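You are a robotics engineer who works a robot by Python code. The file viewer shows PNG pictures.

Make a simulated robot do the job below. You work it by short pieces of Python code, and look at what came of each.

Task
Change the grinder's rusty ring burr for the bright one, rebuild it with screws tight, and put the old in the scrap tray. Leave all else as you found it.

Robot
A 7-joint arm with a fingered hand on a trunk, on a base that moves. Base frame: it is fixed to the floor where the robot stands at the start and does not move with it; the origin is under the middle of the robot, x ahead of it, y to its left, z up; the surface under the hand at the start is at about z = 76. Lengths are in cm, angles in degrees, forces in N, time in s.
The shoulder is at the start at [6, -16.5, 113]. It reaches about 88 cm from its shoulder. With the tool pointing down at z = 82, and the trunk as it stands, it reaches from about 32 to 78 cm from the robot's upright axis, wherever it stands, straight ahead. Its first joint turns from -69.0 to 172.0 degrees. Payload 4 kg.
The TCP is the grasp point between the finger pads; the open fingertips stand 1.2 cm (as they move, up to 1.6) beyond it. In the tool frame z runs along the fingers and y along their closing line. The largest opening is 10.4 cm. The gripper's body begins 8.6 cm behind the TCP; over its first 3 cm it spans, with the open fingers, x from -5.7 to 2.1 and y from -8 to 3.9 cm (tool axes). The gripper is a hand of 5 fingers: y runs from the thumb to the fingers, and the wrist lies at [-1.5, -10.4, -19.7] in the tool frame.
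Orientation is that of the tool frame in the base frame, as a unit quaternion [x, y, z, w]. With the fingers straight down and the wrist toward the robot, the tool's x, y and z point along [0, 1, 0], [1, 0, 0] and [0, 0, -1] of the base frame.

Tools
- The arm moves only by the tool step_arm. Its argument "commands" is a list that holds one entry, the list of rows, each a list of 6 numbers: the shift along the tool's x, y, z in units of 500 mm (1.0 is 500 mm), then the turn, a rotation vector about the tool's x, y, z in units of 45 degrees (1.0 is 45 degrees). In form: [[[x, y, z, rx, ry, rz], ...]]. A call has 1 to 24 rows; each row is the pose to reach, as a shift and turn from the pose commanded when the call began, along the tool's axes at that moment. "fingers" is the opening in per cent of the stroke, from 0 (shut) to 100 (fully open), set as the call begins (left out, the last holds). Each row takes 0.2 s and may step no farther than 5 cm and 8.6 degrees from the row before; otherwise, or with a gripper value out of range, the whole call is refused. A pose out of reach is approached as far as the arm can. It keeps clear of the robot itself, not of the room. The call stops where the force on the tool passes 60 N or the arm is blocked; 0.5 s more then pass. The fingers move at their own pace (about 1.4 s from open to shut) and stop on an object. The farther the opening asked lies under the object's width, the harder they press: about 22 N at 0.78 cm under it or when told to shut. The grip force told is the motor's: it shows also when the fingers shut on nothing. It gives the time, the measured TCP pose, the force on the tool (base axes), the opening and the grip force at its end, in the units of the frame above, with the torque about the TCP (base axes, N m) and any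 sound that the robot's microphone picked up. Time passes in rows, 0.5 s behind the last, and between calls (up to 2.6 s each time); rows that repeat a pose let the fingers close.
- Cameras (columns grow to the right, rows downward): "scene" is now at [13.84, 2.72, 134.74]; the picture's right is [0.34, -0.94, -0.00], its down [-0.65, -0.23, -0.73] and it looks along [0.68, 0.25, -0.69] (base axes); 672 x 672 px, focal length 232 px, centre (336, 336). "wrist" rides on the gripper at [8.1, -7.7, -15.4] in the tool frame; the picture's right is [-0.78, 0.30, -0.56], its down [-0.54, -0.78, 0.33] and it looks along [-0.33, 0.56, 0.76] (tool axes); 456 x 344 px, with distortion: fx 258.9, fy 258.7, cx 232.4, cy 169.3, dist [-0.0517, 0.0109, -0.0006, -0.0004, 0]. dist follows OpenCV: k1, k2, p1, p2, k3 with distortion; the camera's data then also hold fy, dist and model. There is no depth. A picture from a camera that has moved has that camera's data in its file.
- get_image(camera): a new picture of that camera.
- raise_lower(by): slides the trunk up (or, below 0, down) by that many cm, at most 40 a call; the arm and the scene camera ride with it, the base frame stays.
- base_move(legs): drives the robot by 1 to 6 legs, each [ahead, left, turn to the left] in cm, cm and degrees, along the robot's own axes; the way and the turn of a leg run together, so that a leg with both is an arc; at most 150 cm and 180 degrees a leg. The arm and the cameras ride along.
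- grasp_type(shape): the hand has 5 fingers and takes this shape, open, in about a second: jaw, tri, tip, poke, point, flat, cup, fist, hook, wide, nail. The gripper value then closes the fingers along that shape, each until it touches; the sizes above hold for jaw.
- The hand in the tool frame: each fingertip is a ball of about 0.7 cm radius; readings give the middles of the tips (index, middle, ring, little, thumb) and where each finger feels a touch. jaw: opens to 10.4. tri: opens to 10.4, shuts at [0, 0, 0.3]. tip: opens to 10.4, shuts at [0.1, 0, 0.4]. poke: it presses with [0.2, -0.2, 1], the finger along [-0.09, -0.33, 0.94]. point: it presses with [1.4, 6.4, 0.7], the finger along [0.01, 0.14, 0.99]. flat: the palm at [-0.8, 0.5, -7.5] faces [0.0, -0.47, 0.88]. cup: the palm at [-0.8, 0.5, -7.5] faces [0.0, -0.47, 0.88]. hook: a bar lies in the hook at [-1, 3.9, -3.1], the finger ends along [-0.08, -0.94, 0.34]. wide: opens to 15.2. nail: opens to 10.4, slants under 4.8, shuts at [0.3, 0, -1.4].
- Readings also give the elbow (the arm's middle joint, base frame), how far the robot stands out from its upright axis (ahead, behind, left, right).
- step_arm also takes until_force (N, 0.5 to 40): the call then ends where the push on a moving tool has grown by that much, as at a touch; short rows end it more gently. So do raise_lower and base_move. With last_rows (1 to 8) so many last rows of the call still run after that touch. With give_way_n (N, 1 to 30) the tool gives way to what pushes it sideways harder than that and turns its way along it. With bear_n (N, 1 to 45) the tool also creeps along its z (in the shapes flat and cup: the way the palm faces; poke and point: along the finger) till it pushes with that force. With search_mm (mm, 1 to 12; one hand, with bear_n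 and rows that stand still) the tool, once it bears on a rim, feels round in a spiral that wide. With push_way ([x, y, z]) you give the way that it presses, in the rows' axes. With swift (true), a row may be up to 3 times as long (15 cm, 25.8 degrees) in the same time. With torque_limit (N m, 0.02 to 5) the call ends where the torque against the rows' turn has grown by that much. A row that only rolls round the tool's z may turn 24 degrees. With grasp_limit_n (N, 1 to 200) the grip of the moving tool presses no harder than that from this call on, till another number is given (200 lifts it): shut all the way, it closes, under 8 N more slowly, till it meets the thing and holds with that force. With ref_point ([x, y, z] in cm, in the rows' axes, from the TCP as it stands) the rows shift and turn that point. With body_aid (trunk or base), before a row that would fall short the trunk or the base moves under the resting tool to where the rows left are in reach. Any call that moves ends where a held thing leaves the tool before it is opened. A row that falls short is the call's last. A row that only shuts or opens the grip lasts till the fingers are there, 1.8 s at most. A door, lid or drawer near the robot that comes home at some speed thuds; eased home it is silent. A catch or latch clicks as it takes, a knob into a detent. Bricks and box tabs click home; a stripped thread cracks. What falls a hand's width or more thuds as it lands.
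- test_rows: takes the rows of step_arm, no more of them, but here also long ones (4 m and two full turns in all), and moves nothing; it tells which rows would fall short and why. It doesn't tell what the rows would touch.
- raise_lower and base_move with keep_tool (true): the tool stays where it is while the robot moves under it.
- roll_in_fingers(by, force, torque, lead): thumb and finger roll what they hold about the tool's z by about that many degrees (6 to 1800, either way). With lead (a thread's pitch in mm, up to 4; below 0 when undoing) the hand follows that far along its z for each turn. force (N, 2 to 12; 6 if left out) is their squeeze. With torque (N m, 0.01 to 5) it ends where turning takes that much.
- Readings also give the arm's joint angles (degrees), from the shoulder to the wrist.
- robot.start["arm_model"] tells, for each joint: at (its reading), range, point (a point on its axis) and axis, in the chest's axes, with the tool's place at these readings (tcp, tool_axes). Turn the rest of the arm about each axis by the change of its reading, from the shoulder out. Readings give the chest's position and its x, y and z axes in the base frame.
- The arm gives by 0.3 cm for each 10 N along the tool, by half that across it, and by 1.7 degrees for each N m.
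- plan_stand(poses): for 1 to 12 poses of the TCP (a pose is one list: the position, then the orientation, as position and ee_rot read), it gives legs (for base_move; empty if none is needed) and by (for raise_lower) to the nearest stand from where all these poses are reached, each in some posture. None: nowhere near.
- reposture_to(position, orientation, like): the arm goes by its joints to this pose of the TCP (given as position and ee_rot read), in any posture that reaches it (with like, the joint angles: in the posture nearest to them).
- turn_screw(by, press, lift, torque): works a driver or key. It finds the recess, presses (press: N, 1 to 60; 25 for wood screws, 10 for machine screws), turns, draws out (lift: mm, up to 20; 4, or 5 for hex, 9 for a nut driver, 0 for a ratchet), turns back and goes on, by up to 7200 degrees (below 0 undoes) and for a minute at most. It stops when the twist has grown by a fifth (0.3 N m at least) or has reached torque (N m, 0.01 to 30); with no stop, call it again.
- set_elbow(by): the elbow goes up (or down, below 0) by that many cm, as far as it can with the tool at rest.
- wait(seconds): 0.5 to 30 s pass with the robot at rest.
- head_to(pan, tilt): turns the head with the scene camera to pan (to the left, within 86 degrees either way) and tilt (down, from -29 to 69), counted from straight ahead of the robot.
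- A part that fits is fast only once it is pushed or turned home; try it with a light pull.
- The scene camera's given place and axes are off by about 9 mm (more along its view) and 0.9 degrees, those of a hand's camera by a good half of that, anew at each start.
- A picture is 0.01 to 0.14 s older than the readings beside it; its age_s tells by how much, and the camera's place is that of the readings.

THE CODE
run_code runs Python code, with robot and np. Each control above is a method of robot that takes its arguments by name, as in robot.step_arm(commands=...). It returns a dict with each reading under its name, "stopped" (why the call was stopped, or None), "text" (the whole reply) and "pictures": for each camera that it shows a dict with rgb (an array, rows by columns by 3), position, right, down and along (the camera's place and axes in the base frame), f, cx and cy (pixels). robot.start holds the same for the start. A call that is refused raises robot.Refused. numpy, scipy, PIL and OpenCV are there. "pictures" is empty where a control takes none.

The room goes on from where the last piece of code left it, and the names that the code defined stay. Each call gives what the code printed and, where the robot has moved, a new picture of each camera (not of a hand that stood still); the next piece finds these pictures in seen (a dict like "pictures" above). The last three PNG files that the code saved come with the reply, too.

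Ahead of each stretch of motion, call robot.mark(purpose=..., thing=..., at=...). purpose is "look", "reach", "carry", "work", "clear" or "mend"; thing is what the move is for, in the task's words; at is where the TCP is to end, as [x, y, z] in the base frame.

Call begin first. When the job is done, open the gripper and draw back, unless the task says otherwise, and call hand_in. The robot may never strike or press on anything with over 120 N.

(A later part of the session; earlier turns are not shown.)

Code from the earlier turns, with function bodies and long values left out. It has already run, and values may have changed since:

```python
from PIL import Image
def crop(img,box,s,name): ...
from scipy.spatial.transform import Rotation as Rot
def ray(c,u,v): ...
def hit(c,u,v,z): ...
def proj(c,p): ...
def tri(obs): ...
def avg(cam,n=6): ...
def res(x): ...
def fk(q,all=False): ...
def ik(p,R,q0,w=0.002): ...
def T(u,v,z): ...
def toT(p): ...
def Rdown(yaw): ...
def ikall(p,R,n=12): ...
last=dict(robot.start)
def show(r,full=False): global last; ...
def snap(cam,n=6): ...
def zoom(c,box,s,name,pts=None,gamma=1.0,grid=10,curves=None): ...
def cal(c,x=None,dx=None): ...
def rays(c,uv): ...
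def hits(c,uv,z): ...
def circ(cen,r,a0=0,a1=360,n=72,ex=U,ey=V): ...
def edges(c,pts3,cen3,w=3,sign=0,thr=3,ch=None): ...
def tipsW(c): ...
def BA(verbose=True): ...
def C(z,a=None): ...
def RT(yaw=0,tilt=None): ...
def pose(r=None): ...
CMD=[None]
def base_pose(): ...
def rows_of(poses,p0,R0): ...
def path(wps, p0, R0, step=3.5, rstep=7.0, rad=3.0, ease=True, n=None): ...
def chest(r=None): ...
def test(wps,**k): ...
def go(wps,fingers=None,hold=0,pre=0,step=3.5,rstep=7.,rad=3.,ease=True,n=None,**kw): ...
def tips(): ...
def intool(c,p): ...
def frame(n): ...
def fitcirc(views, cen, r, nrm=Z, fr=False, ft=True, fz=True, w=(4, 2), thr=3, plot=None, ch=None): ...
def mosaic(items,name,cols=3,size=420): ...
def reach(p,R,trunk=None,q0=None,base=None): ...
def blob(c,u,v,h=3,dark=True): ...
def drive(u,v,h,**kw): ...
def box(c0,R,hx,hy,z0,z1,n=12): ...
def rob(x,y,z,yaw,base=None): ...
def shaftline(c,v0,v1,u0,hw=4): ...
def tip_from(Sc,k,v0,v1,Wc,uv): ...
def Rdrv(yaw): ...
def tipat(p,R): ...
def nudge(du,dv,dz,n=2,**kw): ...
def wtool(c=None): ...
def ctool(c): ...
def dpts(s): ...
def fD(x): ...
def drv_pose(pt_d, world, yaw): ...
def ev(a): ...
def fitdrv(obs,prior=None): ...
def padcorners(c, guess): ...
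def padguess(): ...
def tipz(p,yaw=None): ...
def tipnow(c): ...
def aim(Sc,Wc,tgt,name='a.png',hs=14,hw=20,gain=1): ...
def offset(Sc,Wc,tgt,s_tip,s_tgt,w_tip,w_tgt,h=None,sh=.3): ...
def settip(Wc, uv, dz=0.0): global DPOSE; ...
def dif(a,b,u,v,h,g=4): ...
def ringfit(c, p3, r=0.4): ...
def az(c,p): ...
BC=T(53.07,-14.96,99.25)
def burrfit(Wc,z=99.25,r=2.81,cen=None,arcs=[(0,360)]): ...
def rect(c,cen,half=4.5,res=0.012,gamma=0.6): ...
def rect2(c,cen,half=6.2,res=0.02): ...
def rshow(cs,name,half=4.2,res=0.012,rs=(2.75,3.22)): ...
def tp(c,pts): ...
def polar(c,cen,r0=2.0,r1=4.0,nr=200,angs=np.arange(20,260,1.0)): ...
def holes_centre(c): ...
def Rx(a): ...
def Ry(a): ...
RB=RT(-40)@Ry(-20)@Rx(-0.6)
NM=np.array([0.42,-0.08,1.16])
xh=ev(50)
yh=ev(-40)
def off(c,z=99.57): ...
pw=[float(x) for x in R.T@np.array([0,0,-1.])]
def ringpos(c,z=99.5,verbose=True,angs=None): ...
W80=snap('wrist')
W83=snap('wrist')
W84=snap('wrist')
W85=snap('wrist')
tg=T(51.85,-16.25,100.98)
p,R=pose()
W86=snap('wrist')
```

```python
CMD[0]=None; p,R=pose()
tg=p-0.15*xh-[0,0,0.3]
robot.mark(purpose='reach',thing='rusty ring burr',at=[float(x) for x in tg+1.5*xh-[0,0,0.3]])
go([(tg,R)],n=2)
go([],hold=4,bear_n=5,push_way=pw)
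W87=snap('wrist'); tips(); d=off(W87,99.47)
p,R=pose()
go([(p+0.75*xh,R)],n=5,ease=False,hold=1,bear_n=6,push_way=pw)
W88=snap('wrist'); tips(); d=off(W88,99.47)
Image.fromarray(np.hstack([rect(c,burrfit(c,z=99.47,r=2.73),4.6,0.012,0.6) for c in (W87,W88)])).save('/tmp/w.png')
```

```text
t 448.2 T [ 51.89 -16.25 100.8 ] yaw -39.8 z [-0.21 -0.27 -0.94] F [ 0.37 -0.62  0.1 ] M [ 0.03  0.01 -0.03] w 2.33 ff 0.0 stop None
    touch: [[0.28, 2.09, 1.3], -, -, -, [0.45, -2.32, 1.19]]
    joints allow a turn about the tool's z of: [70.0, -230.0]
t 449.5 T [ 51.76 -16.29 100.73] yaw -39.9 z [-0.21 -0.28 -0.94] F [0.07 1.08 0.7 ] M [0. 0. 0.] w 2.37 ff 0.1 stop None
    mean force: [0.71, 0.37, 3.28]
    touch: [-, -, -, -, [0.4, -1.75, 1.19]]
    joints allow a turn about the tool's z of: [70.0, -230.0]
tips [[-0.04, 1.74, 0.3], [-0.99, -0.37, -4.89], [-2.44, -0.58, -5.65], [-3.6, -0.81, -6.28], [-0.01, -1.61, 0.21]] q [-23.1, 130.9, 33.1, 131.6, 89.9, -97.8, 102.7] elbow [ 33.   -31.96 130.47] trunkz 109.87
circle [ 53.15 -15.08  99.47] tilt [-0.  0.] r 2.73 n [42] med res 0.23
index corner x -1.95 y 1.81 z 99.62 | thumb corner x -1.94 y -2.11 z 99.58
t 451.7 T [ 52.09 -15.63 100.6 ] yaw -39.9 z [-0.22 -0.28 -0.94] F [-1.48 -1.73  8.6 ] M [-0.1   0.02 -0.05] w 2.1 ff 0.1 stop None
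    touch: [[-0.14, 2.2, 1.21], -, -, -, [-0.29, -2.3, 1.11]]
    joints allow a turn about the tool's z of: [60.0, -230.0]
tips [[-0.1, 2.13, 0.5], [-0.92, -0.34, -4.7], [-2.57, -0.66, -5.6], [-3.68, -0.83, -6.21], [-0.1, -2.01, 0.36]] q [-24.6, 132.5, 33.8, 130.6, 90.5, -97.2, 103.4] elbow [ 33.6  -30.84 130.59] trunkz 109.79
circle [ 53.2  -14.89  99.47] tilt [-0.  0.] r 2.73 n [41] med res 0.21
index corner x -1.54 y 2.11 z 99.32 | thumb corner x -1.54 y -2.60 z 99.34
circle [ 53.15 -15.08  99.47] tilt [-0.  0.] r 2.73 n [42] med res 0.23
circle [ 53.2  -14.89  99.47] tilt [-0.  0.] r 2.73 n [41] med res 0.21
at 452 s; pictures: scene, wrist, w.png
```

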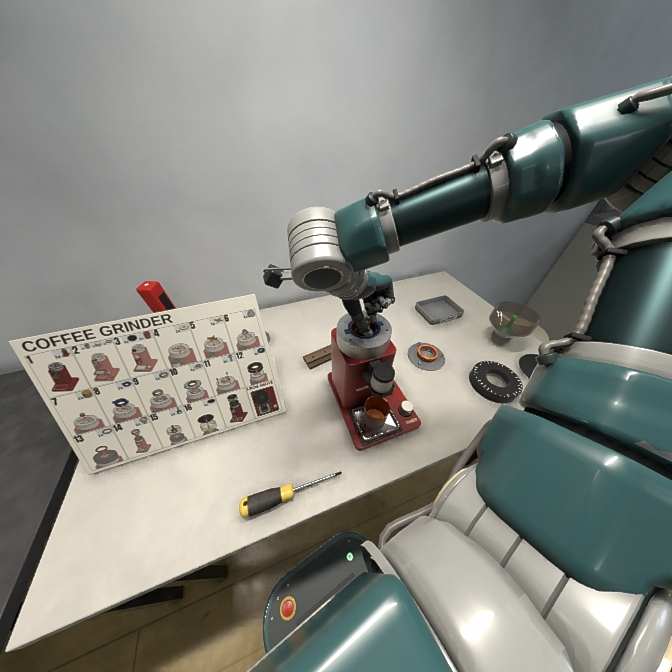

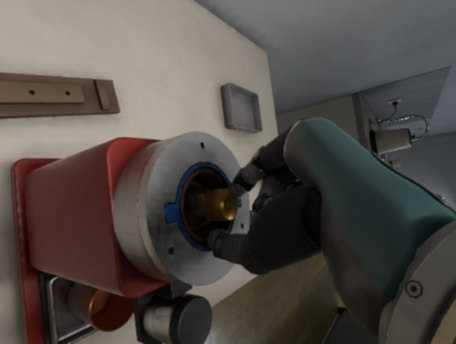

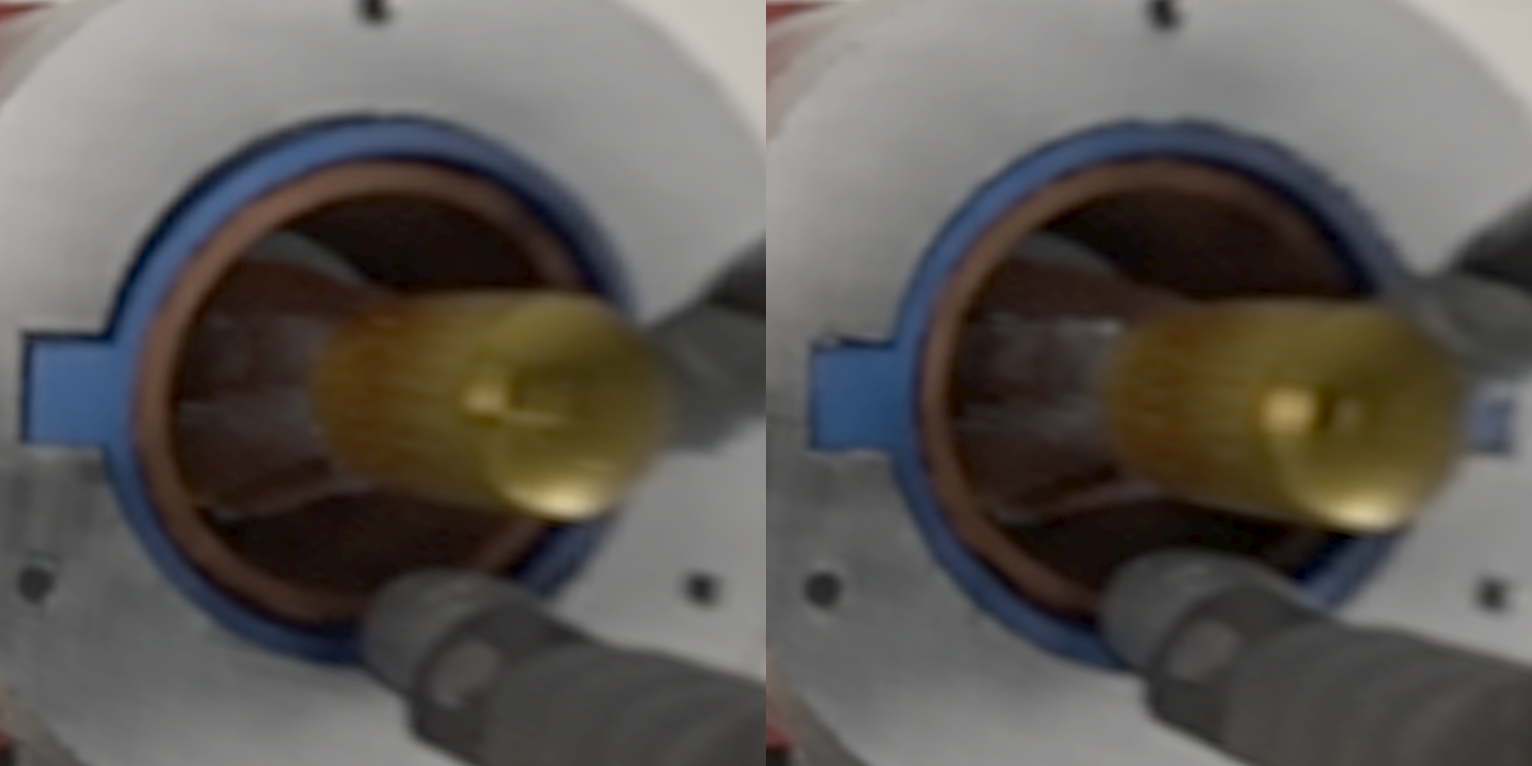

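```python
p,R=pose(); CMD[0]=None
go([(p+0.95*xh,R)],n=6,ease=False,hold=1,bear_n=5,push_way=pw)
W89=snap('wrist'); tips(); d=off(W89,99.47)
Image.fromarray(np.hstack([rect(c,burrfit(c,z=99.47,r=2.73),4.6,0.012,0.6) for c in (W84,W89)])).save('/tmp/w.png')
```

```text
t 453.6 T [ 52.79 -15.14 100.5 ] yaw -39.8 z [-0.22 -0.27 -0.94] F [-2.28 -3.9   3.4 ] M [-0.06 -0.01 -0.02] w 2.61 ff 12.4 stop None
    touch: [[0.15, 2.57, 1.19], -, -, -, [0.05, -2.59, 1.18]]
    joints allow a turn about the tool's z of: [60.0, -230.0]
tips [[-0.14, 2.24, 0.4], [-0.91, -0.44, -5.13], [-2.46, -0.74, -5.93], [-3.53, -0.81, -6.61], [-0.33, -2.27, 0.34]] q [-26.0, 134.2, 34.6, 129.4, 91.1, -96.5, 103.7] elbow [ 34.16 -30.3  130.99] trunkz 109.84
circle [ 53.21 -14.71  99.47] tilt [-0.  0.] r 2.73 n [42] med res 0.20
index corner x -0.85 y 2.54 z 99.32 | thumb corner x -1.08 y -2.54 z 99.35
circle [ 53.17 -14.77  99.47] tilt [ 0. -0.] r 2.73 n [45] med res 0.20
circle [ 53.21 -14.71  99.47] tilt [-0.  0.] r 2.73 n [42] med res 0.20
at 454 s; pictures: scene, wrist, w.png
```

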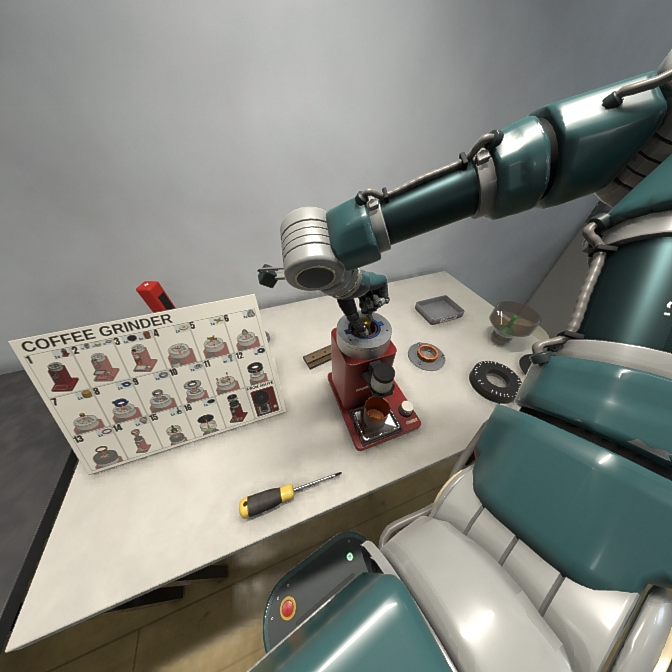

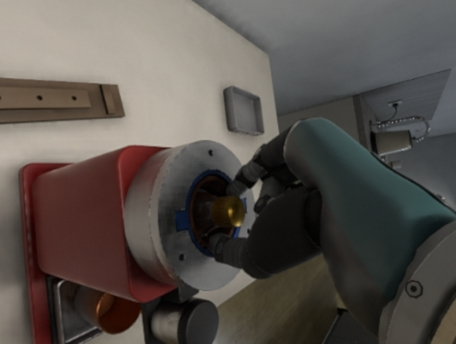

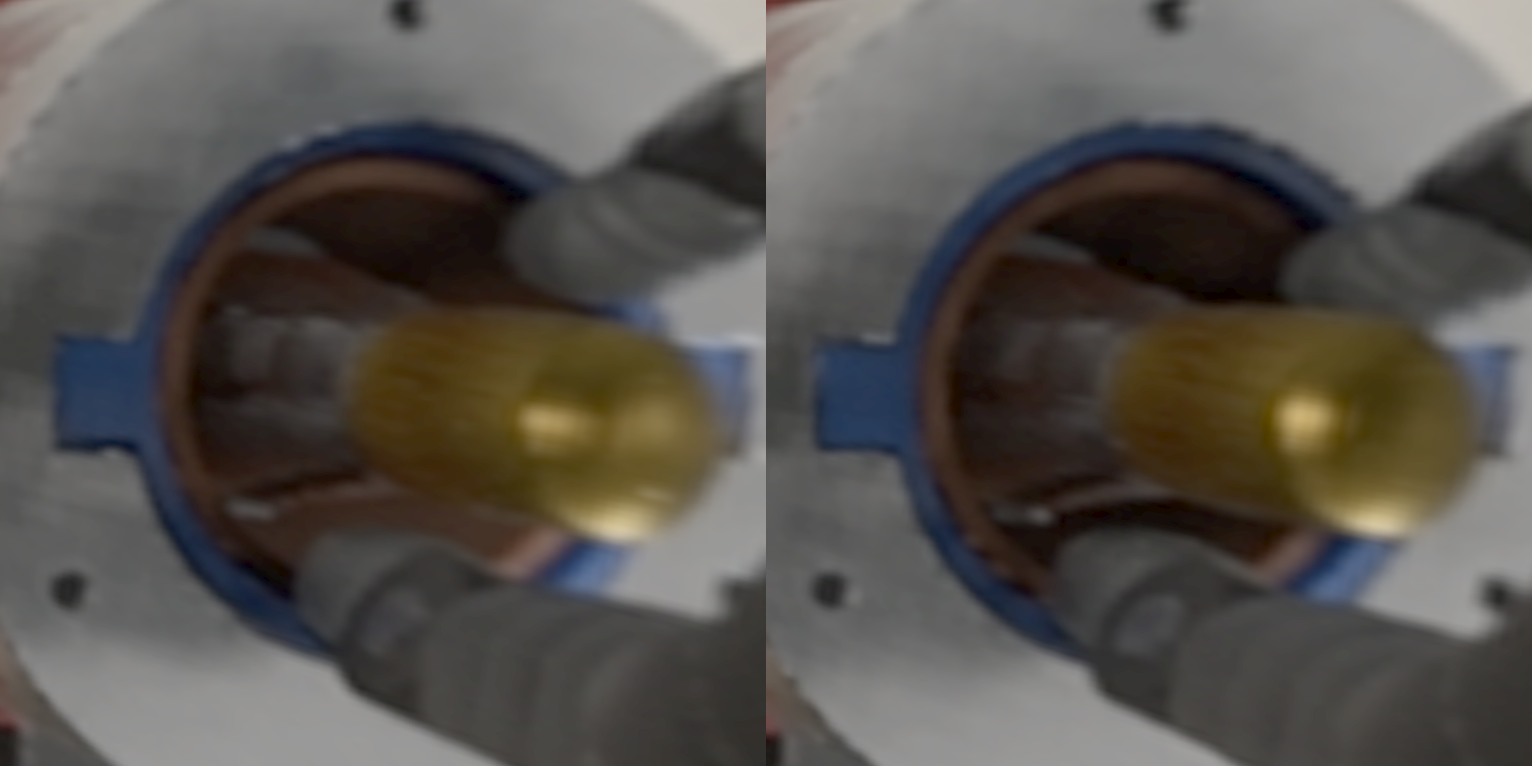

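```python
p,R=pose(); CMD[0]=None
go([(p+0.35*xh,R)],n=3,ease=False,hold=1,bear_n=5,push_way=pw,grasp_limit_n=8)
W90=snap('wrist'); tips(); d=off(W90,99.47)
Image.fromarray(np.hstack([rect(c,burrfit(c,z=99.47,r=2.73),4.6,0.012,0.6) for c in (W84,W90)])).save('/tmp/w.png')
```

```text
t 454.7 T [ 52.95 -14.95 100.37] yaw -40.0 z [-0.22 -0.28 -0.94] F [-3.61 -6.7   3.9 ] M [-0.08  0.   -0.06] w 2.72 ff 7.6 stop None
    touch: [[0.07, 2.53, 1.21], -, -, -, [0.0, -2.56, 1.22]]
    joints allow a turn about the tool's z of: [60.0, -230.0]
tips [[-0.11, 2.44, 0.37], [-0.76, -0.18, -5.93], [-2.45, -0.48, -6.62], [-3.68, -0.55, -7.11], [-0.33, -2.27, 0.34]] q [-26.4, 134.8, 34.8, 129.1, 91.2, -96.3, 103.9] elbow [ 34.85 -30.16 131.32] trunkz 109.77
circle [ 53.19 -14.77  99.47] tilt [-0.  0.] r 2.73 n [44] med res 0.20
index corner x -0.52 y 2.72 z 99.22 | thumb corner x -0.76 y -2.56 z 99.21
circle [ 53.17 -14.77  99.47] tilt [ 0. -0.] r 2.73 n [45] med res 0.20
circle [ 53.19 -14.77  99.47] tilt [-0.  0.] r 2.73 n [44] med res 0.20
at 455 s; pictures: scene, wrist, w.png
```

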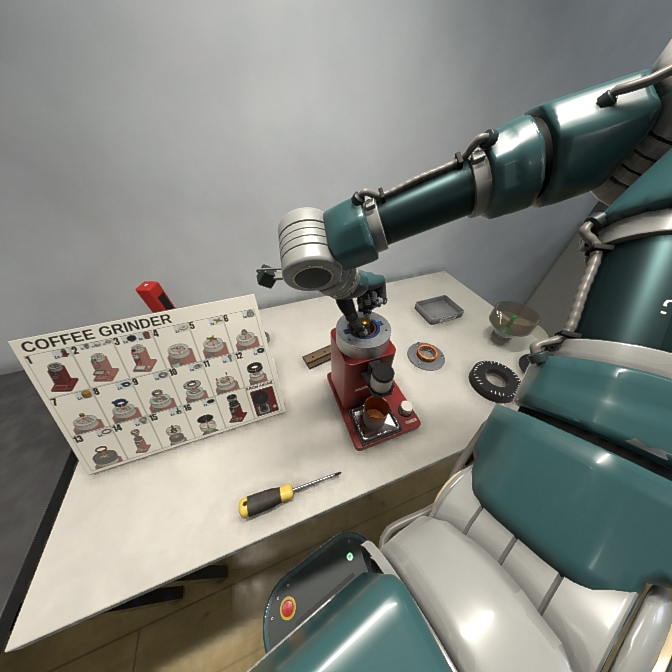

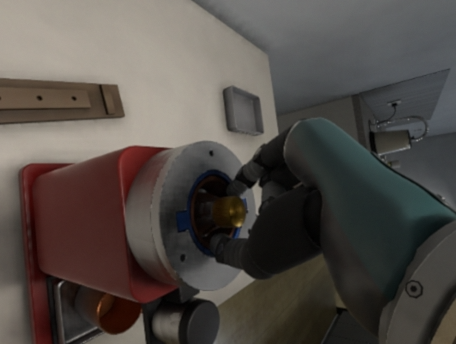

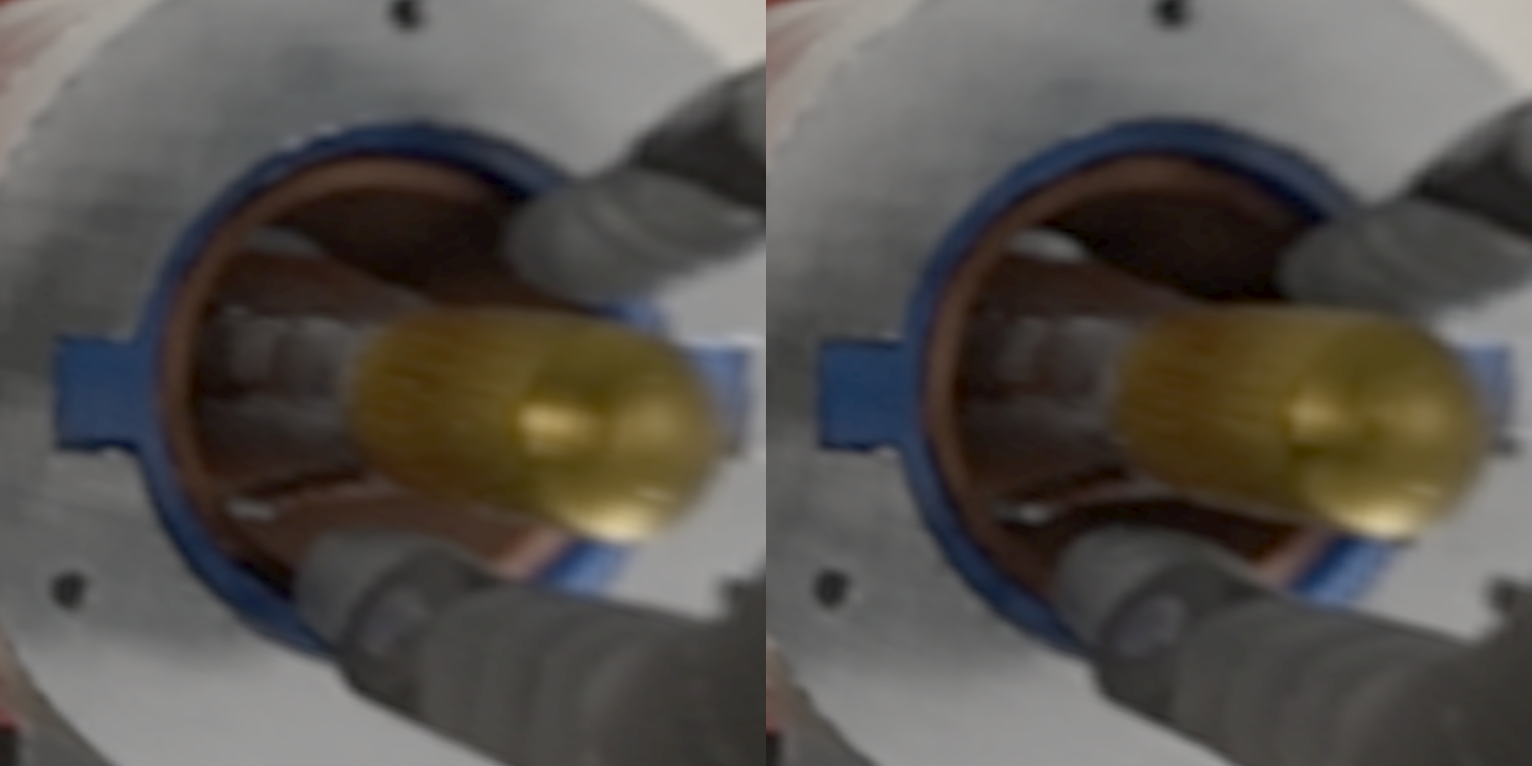

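```python
p,R=pose(); CMD[0]=None
ct=p+R@np.array([0.0,-2.6,1.2]); Rz=Rot.from_euler('z',5,degrees=True).as_matrix()
p2=ct+Rz@(p-ct); R2=Rz@R
go([(p2,R2)],n=4,ease=False,hold=2,bear_n=5,push_way=pw)
W91=snap('wrist'); tips(); d=off(W91,99.47)
Image.fromarray(np.hstack([rect(c,burrfit(c,z=99.47,r=2.73),4.6,0.012,0.6) for c in (W84,W91)])).save('/tmp/w.png')
```

```text
t 456.1 T [ 52.93 -14.85 100.49] yaw -34.7 z [-0.19 -0.3  -0.94] F [-4.71 -7.62  3.5 ] M [-0.13  0.02 -0.03] w 2.75 ff 8.3 stop None
    mean force: [-0.63, -8.97, 4.57]
    touch: [[0.19, 2.59, 1.22], -, -, -, [-0.16, -2.57, 1.25]]
    joints allow a turn about the tool's z of: [60.0, -220.0]
tips [[-0.03, 2.32, 0.5], [-0.76, -0.18, -5.93], [-2.45, -0.48, -6.62], [-3.68, -0.55, -7.11], [-0.36, -2.31, 0.31]] q [-25.6, 133.6, 34.8, 130.6, 88.9, -94.7, 100.3] elbow [ 34.03 -30.63 130.82] trunkz 109.77
circle [ 53.23 -14.74  99.47] tilt [-0.  0.] r 2.73 n [42] med res 0.14
index corner x -0.22 y 2.52 z 99.19 | thumb corner x -0.98 y -2.64 z 99.37
circle [ 53.17 -14.77  99.47] tilt [ 0. -0.] r 2.73 n [45] med res 0.20
circle [ 53.23 -14.74  99.47] tilt [-0.  0.] r 2.73 n [42] med res 0.14
at 456 s; pictures: scene, wrist, w.png
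```

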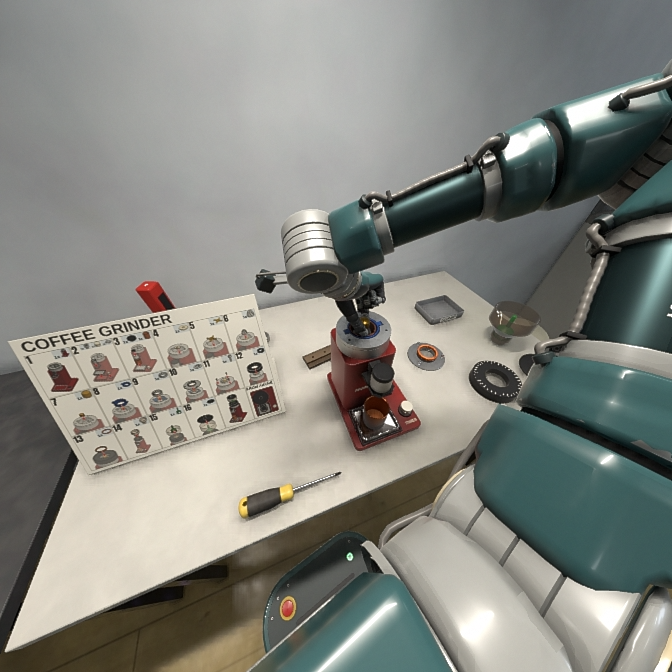

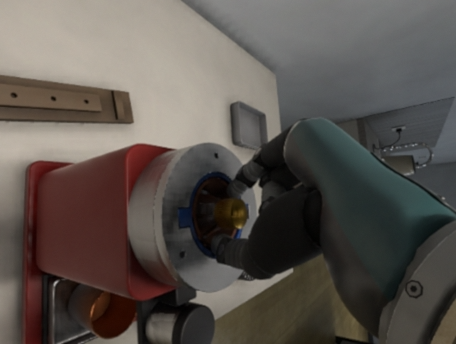

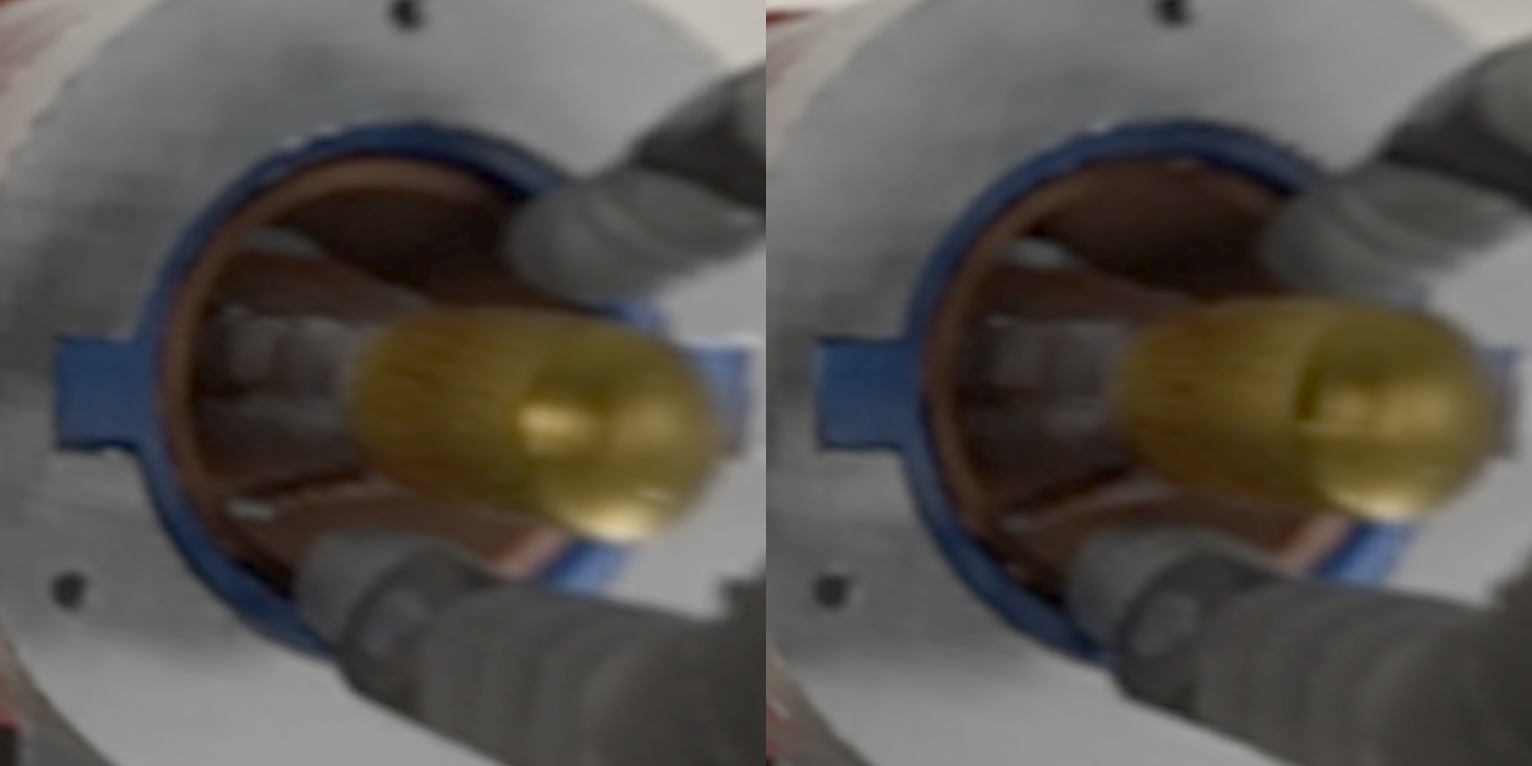

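```python
p,R=pose(); CMD[0]=None
xh=ev(55); yh=ev(-35)
def mf(r=None):
    r=r or last
    for l in r['text'].split('\n'):
        if l.startswith('mean force'):
            f=np.array(eval(l.split(':')[1])); print('mean force x %.1f y %.1f z %.1f'%(f@xh,f@yh,f[2])); return f
r=go([(p-0.4*xh,R)],n=3,ease=False,hold=3); mf(r)
W92=snap('wrist'); tips(); d=off(W92,99.47)
Image.fromarray(np.hstack([rect(c,burrfit(c,z=99.47,r=2.73),4.6,0.012,0.6) for c in (W91,W92)])).save('/tmp/w.png')
```

```text
t 457.4 T [ 52.91 -14.81 100.45] yaw -34.5 z [-0.19 -0.29 -0.94] F [-1.32 -3.03  5.9 ] M [-0.09 -0.03  0.01] w 2.73 ff 8.5 stop None
    mean force: [0.18, -3.77, 5.24]
    touch: [[0.2, 2.57, 1.19], -, -, -, [0.0, -2.58, 1.18]]
    joints allow a turn about the tool's z of: [60.0, -220.0]
mean force x -3.7 y 0.8 z 5.2
tips [[-0.04, 2.35, 0.52], [-0.76, -0.18, -5.93], [-2.45, -0.48, -6.62], [-3.68, -0.55, -7.11], [-0.36, -2.31, 0.31]] q [-25.0, 132.9, 34.5, 131.1, 88.5, -94.7, 100.1] elbow [ 34.06 -31.16 130.79] trunkz 109.74
circle [ 53.15 -14.8   99.47] tilt [-0.  0.] r 2.73 n [43] med res 0.09
index corner x -0.33 y 2.52 z 99.14 | thumb corner x -0.65 y -2.71 z 99.33
circle [ 53.23 -14.74  99.47] tilt [-0.  0.] r 2.73 n [42] med res 0.14
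circle [ 53.15 -14.8   99.47] tilt [-0.  0.] r 2.73 n [43] med res 0.09
at 457 s; pictures: scene, wrist, w.png
```

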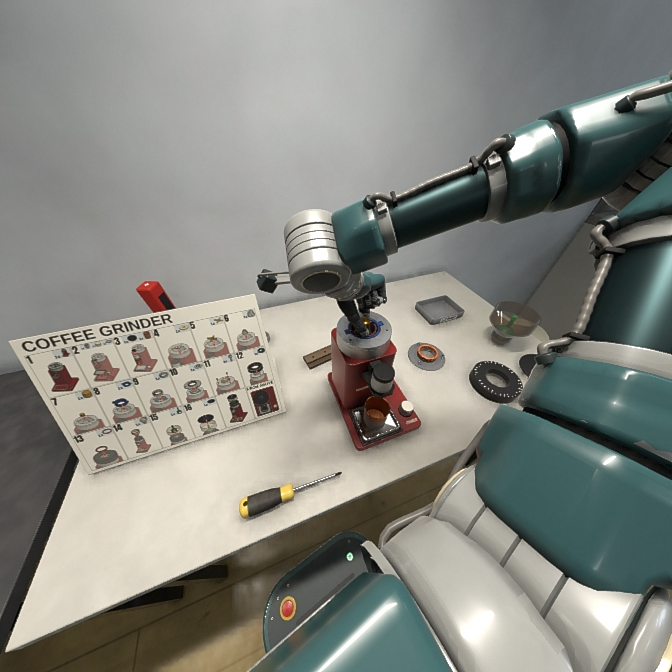

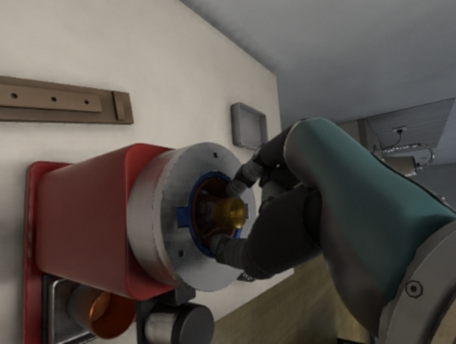

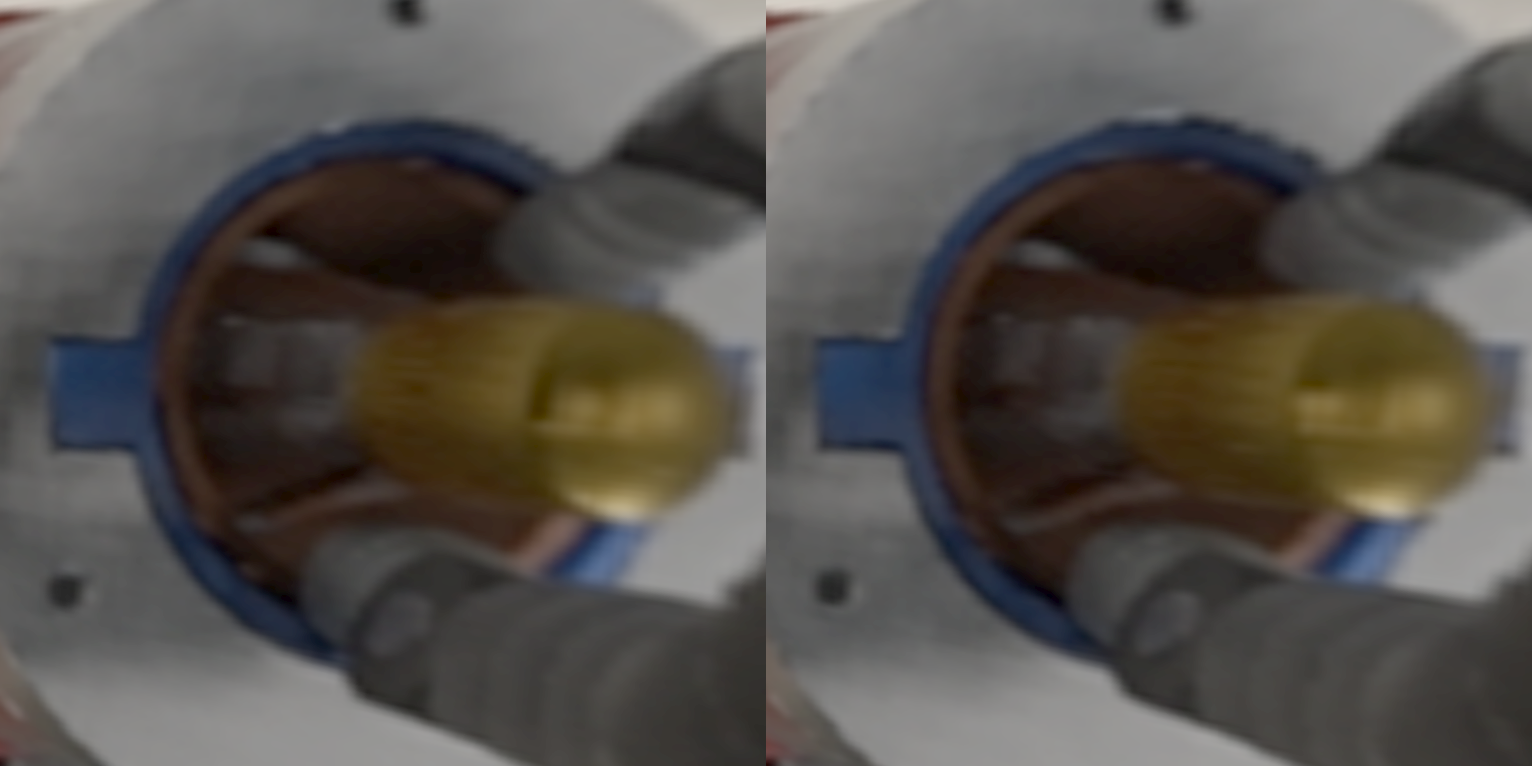

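```python
p,R=base_pose()
robot.mark(purpose='carry',thing='rusty ring burr',at=[float(x) for x in p-0.33*xh+[0,0,1.2]])
r=go([(p-0.3*xh+[0,0,0.1],R)],n=2,ease=False,hold=2); mf(r)
p,R=base_pose()
r=go([(p-0.05*xh+[0,0,1.1],R)],n=6,ease=False,hold=2); mf(r)
W93=snap('wrist'); S93=snap('scene'); tips()
u,v=proj(cal(W93),BC)
zoom(W93,(int(u)-60,int(v)-60,int(u)+60,int(v)+60),8,'/tmp/w.png',gamma=0.6)
u,v=proj(cal(S93),BC)
zoom(S93,(int(u)-35,int(v)-35,int(u)+35,int(v)+35),12,'/tmp/s.png',gamma=0.8)
```

```text
t 458.3 T [ 52.88 -15.1  100.37] yaw -34.4 z [-0.19 -0.29 -0.94] F [ 0.14 -0.18  2.7 ] M [-0.05 -0.01  0.03] w 2.8 ff 7.9 stop None
    mean force: [0.24, -0.08, 3.54]
    touch: [[0.3, 2.44, 1.22], -, -, -, [0.1, -2.55, 1.2]]
    joints allow a turn about the tool's z of: [60.0, -230.0]
mean force x -0.0 y 0.3 z 3.5
t 460.1 T [ 52.76 -15.05 101.49] yaw -34.5 z [-0.19 -0.29 -0.94] F [-1.62 -1.56  1.4 ] M [0.03 0.01 0.  ] w 2.32 ff 5.0 stop stopped in row 7: the held thing left the tool; the commanded pose is now the measured one
    touch: [[0.12, 1.09, 0.29], -, -, -, [0.13, -1.04, 0.23]]
    joints allow a turn about the tool's z of: [60.0, -220.0]
    stopped in row 7: the held thing left the tool; the commanded pose is now the measured one
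tips [[0.13, 1.66, 0.33], [-0.81, -0.27, -5.65], [-2.45, -0.54, -6.44], [-3.72, -0.55, -6.86], [-0.15, -1.66, 0.15]] q [-23.2, 132.2, 34.4, 130.9, 89.3, -95.3, 98.7] elbow [ 33.24 -31.01 130.82] trunkz 109.83
at 460 s; pictures: scene, wrist, w.png, s.png
```

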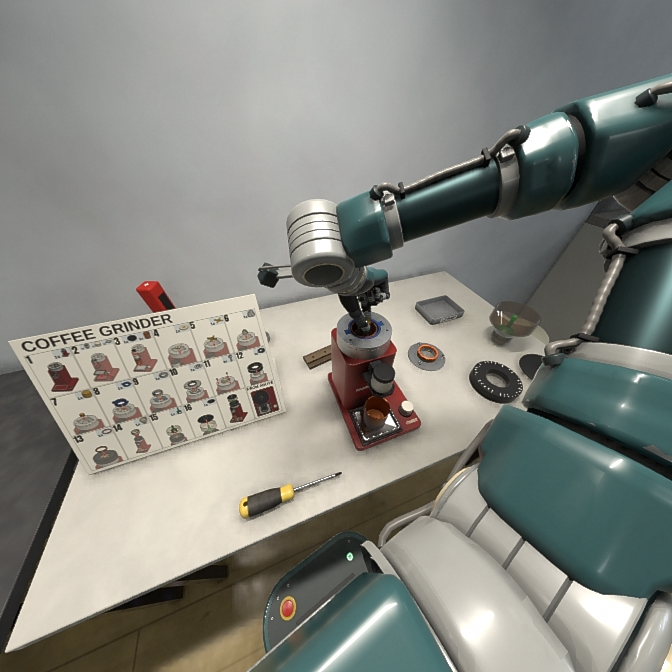

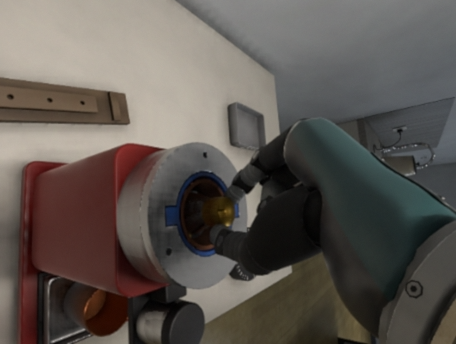

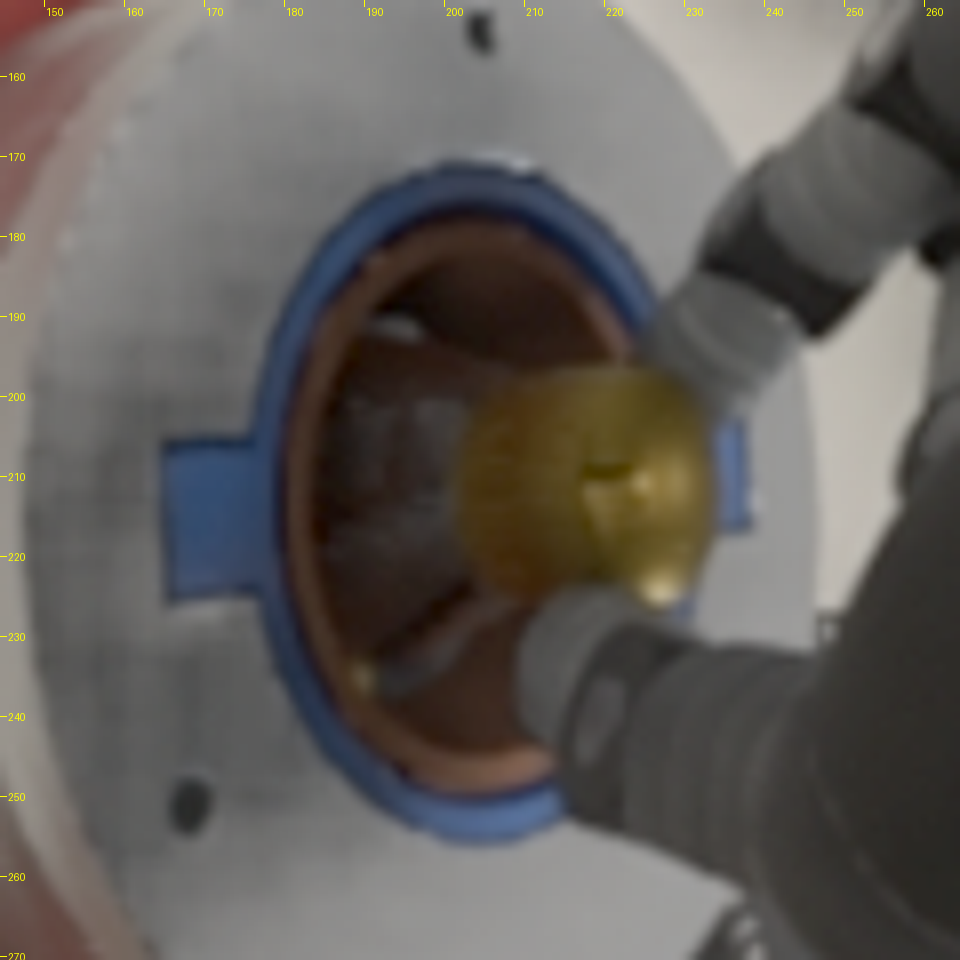

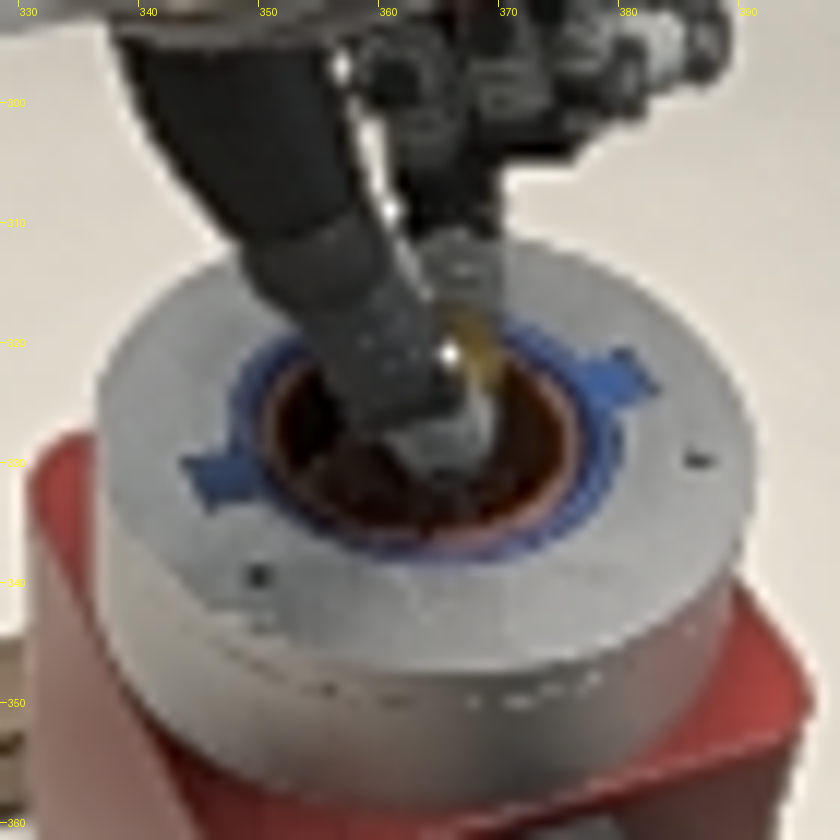

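```python
xh=ev(50); yh=ev(-40)
CMD[0]=None; p,R=pose()
tg=T(51.87,-16.27,101.05)
robot.mark(purpose='mend',thing='rusty ring burr',at=[float(x) for x in tg-[0,0,0.35]])
go([(p-0.9*xh,RB)],n=2,fingers=30,grasp_limit_n=6)
go([(tg,RB)],n=3,hold=2,fingers=23)
W94=snap('wrist'); tips(); d=off(W94,99.47)
Image.fromarray(np.hstack([rect(c,burrfit(c,z=99.47,r=2.73),4.6,0.012,0.6) for c in (W86,W94)])).save('/tmp/w.png')
```

```text
t 461.0 T [ 52.18 -15.79 101.23] yaw -39.7 z [-0.21 -0.27 -0.94] F [-0.53 -0.41  0.3 ] M [-0.04 -0.01  0.01] w 3.08 ff 0.1 stop None
    joints allow a turn about the tool's z of: [60.0, -230.0]
t 462.1 T [ 51.91 -16.3  100.94] yaw -39.7 z [-0.21 -0.27 -0.94] F [-0.3  -0.41 -0.7 ] M [ 0.   -0.02 -0.04] w 2.36 ff 0.0 stop None
    mean force: [-0.07, -0.07, -0.11]
    joints allow a turn about the tool's z of: [70.0, -230.0]
tips [[0.1, 1.89, 0.46], [-0.89, -0.39, -4.66], [-2.46, -0.74, -5.57], [-3.7, -0.78, -6.19], [0.01, -2.01, 0.35]] q [-22.3, 131.2, 32.5, 131.6, 90.0, -97.2, 102.5] elbow [ 32.88 -31.8  130.41] trunkz 109.82
circle [ 53.13 -14.88  99.47] tilt [-0.  0.] r 2.73 n [47] med res 0.17
index corner x -1.91 y 2.22 z 99.63 | thumb corner x -2.02 y -2.25 z 99.65
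circle [ 53.06 -14.76  99.47] tilt [-0.  0.] r 2.73 n [50] med res 0.32
circle [ 53.13 -14.88  99.47] tilt [-0.  0.] r 2.73 n [47] med res 0.17
at 462 s; pictures: scene, wrist, w.png
```

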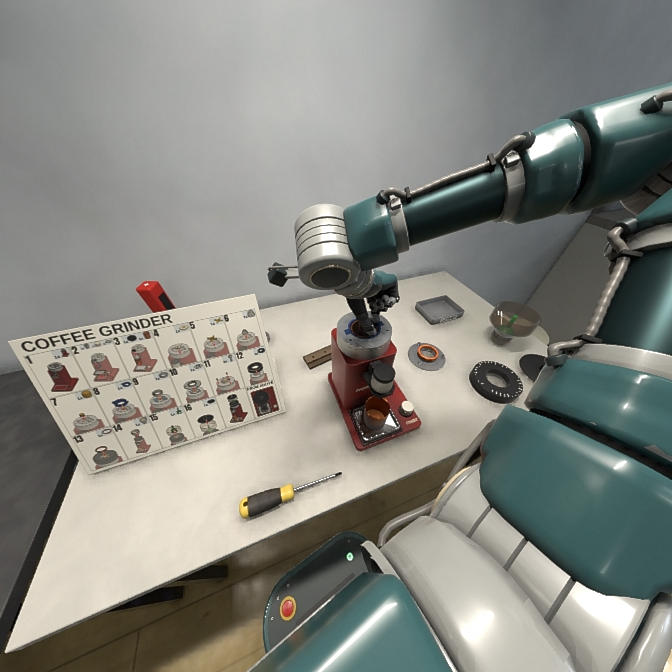

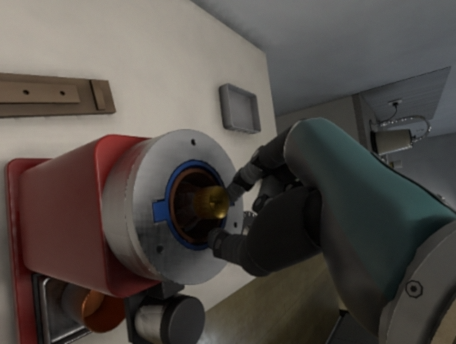

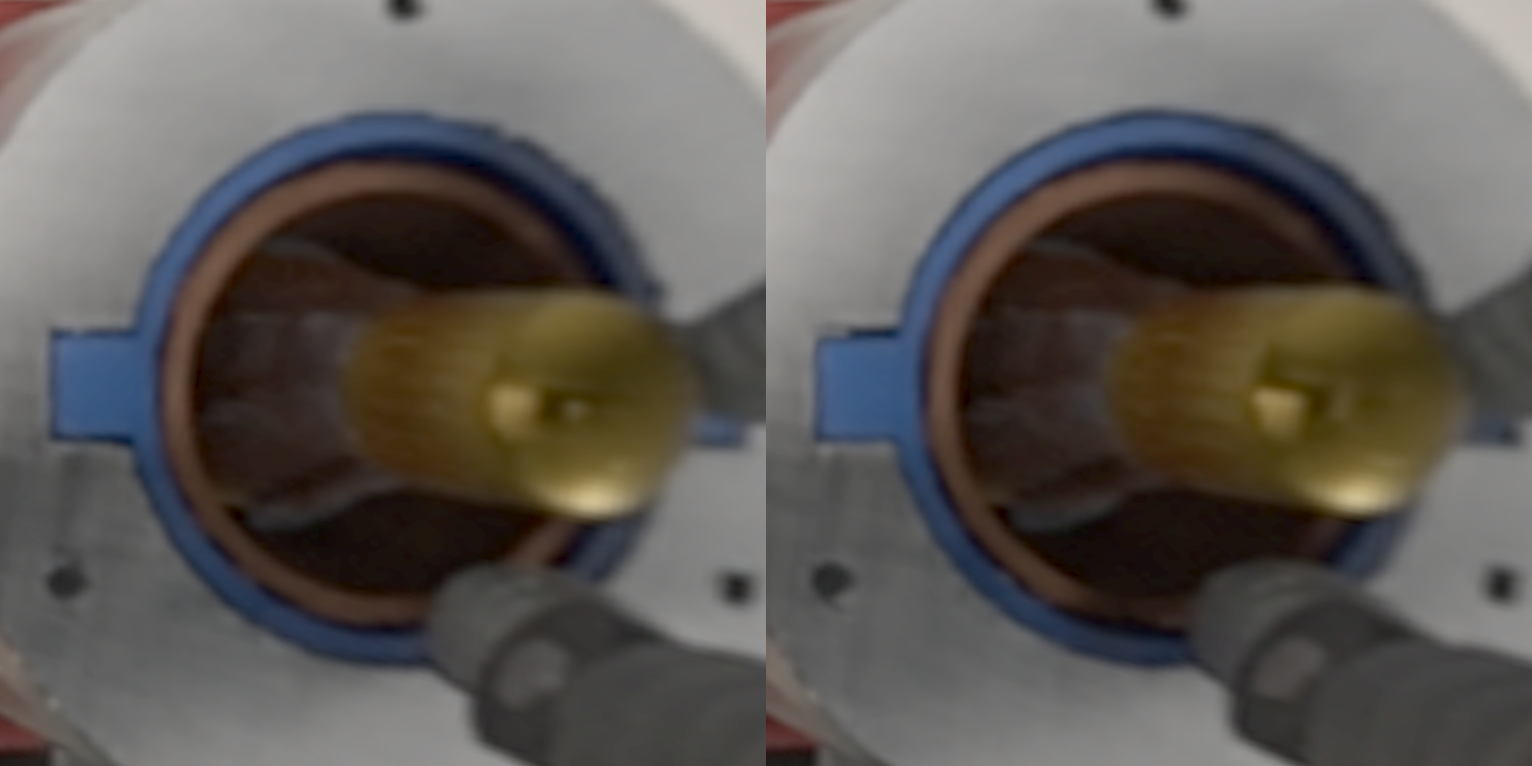

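```python
p,R=base_pose()
RB1=RT(-40)@Ry(-20)@Rx(-1.5)
cp=p+R@NM; tg=cp-RB1@NM-[0,0,0.1]
robot.mark(purpose='reach',thing='rusty ring burr',at=[float(x) for x in tg+1.9*xh-[0,0,0.4]])
go([(tg,RB1)],n=1,hold=5,bear_n=5,push_way=pw)
W95=snap('wrist'); tips(); d=off(W95,99.47)
p,R=pose()
go([(p+1.7*xh,R)],n=11,ease=False,hold=1,bear_n=6,push_way=pw)
W96=snap('wrist'); tips(); d=off(W96,99.47)
Image.fromarray(np.hstack([rect(c,burrfit(c,z=99.47,r=2.73),4.6,0.012,0.6) for c in (W90,W96)])).save('/tmp/w.png')
```

```text
t 463.5 T [ 51.92 -16.26 100.84] yaw -39.6 z [-0.2  -0.28 -0.94] F [ 1.27 -0.6   5.9 ] M [-0.08 -0.1   0.  ] w 2.4 ff 0.2 stop None
    mean force: [0.23, -0.53, 6.12]
    touch: [[0.28, 2.13, 1.23], -, -, -, -]
    joints allow a turn about the tool's z of: [70.0, -240.0]
tips [[-0.07, 1.84, 0.37], [-0.89, -0.39, -4.66], [-2.46, -0.74, -5.57], [-3.7, -0.78, -6.19], [0.01, -2.01, 0.35]] q [-22.5, 131.5, 32.4, 132.1, 89.4, -97.0, 103.4] elbow [ 32.92 -31.85 130.71] trunkz 109.83
circle [ 53.1  -14.74  99.47] tilt [-0.  0.] r 2.73 n [48] med res 0.24
index corner x -2.08 y 2.28 z 99.70 | thumb corner x -2.07 y -2.13 z 99.52
t 466.4 T [ 52.62 -15.21 100.46] yaw -39.9 z [-0.21 -0.28 -0.94] F [-6.91 -7.35  5.8 ] M [-0.15  0.01 -0.09] w 2.69 ff 5.7 stop None
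    touch: [[0.25, 2.52, 1.17], -, -, -, [-0.15, -2.34, 1.05]]
    joints allow a turn about the tool's z of: [60.0, -230.0]
tips [[-0.12, 2.25, 0.35], [-0.87, -0.28, -5.56], [-2.5, -0.55, -6.12], [-3.61, -0.69, -6.73], [-0.5, -2.1, 0.25]] q [-25.6, 134.7, 33.7, 129.9, 90.6, -95.9, 104.6] elbow [ 34.01 -30.09 131.35] trunkz 109.78
circle [ 53.27 -14.78  99.47] tilt [-0.  0.] r 2.73 n [44] med res 0.13
index corner x -0.97 y 2.39 z 99.36 | thumb corner x -1.34 y -2.53 z 99.41
circle [ 53.19 -14.77  99.47] tilt [-0.  0.] r 2.73 n [44] med res 0.20
circle [ 53.27 -14.78  99.47] tilt [-0.  0.] r 2.73 n [44] med res 0.13
at 466 s; pictures: scene, wrist, w.png
```

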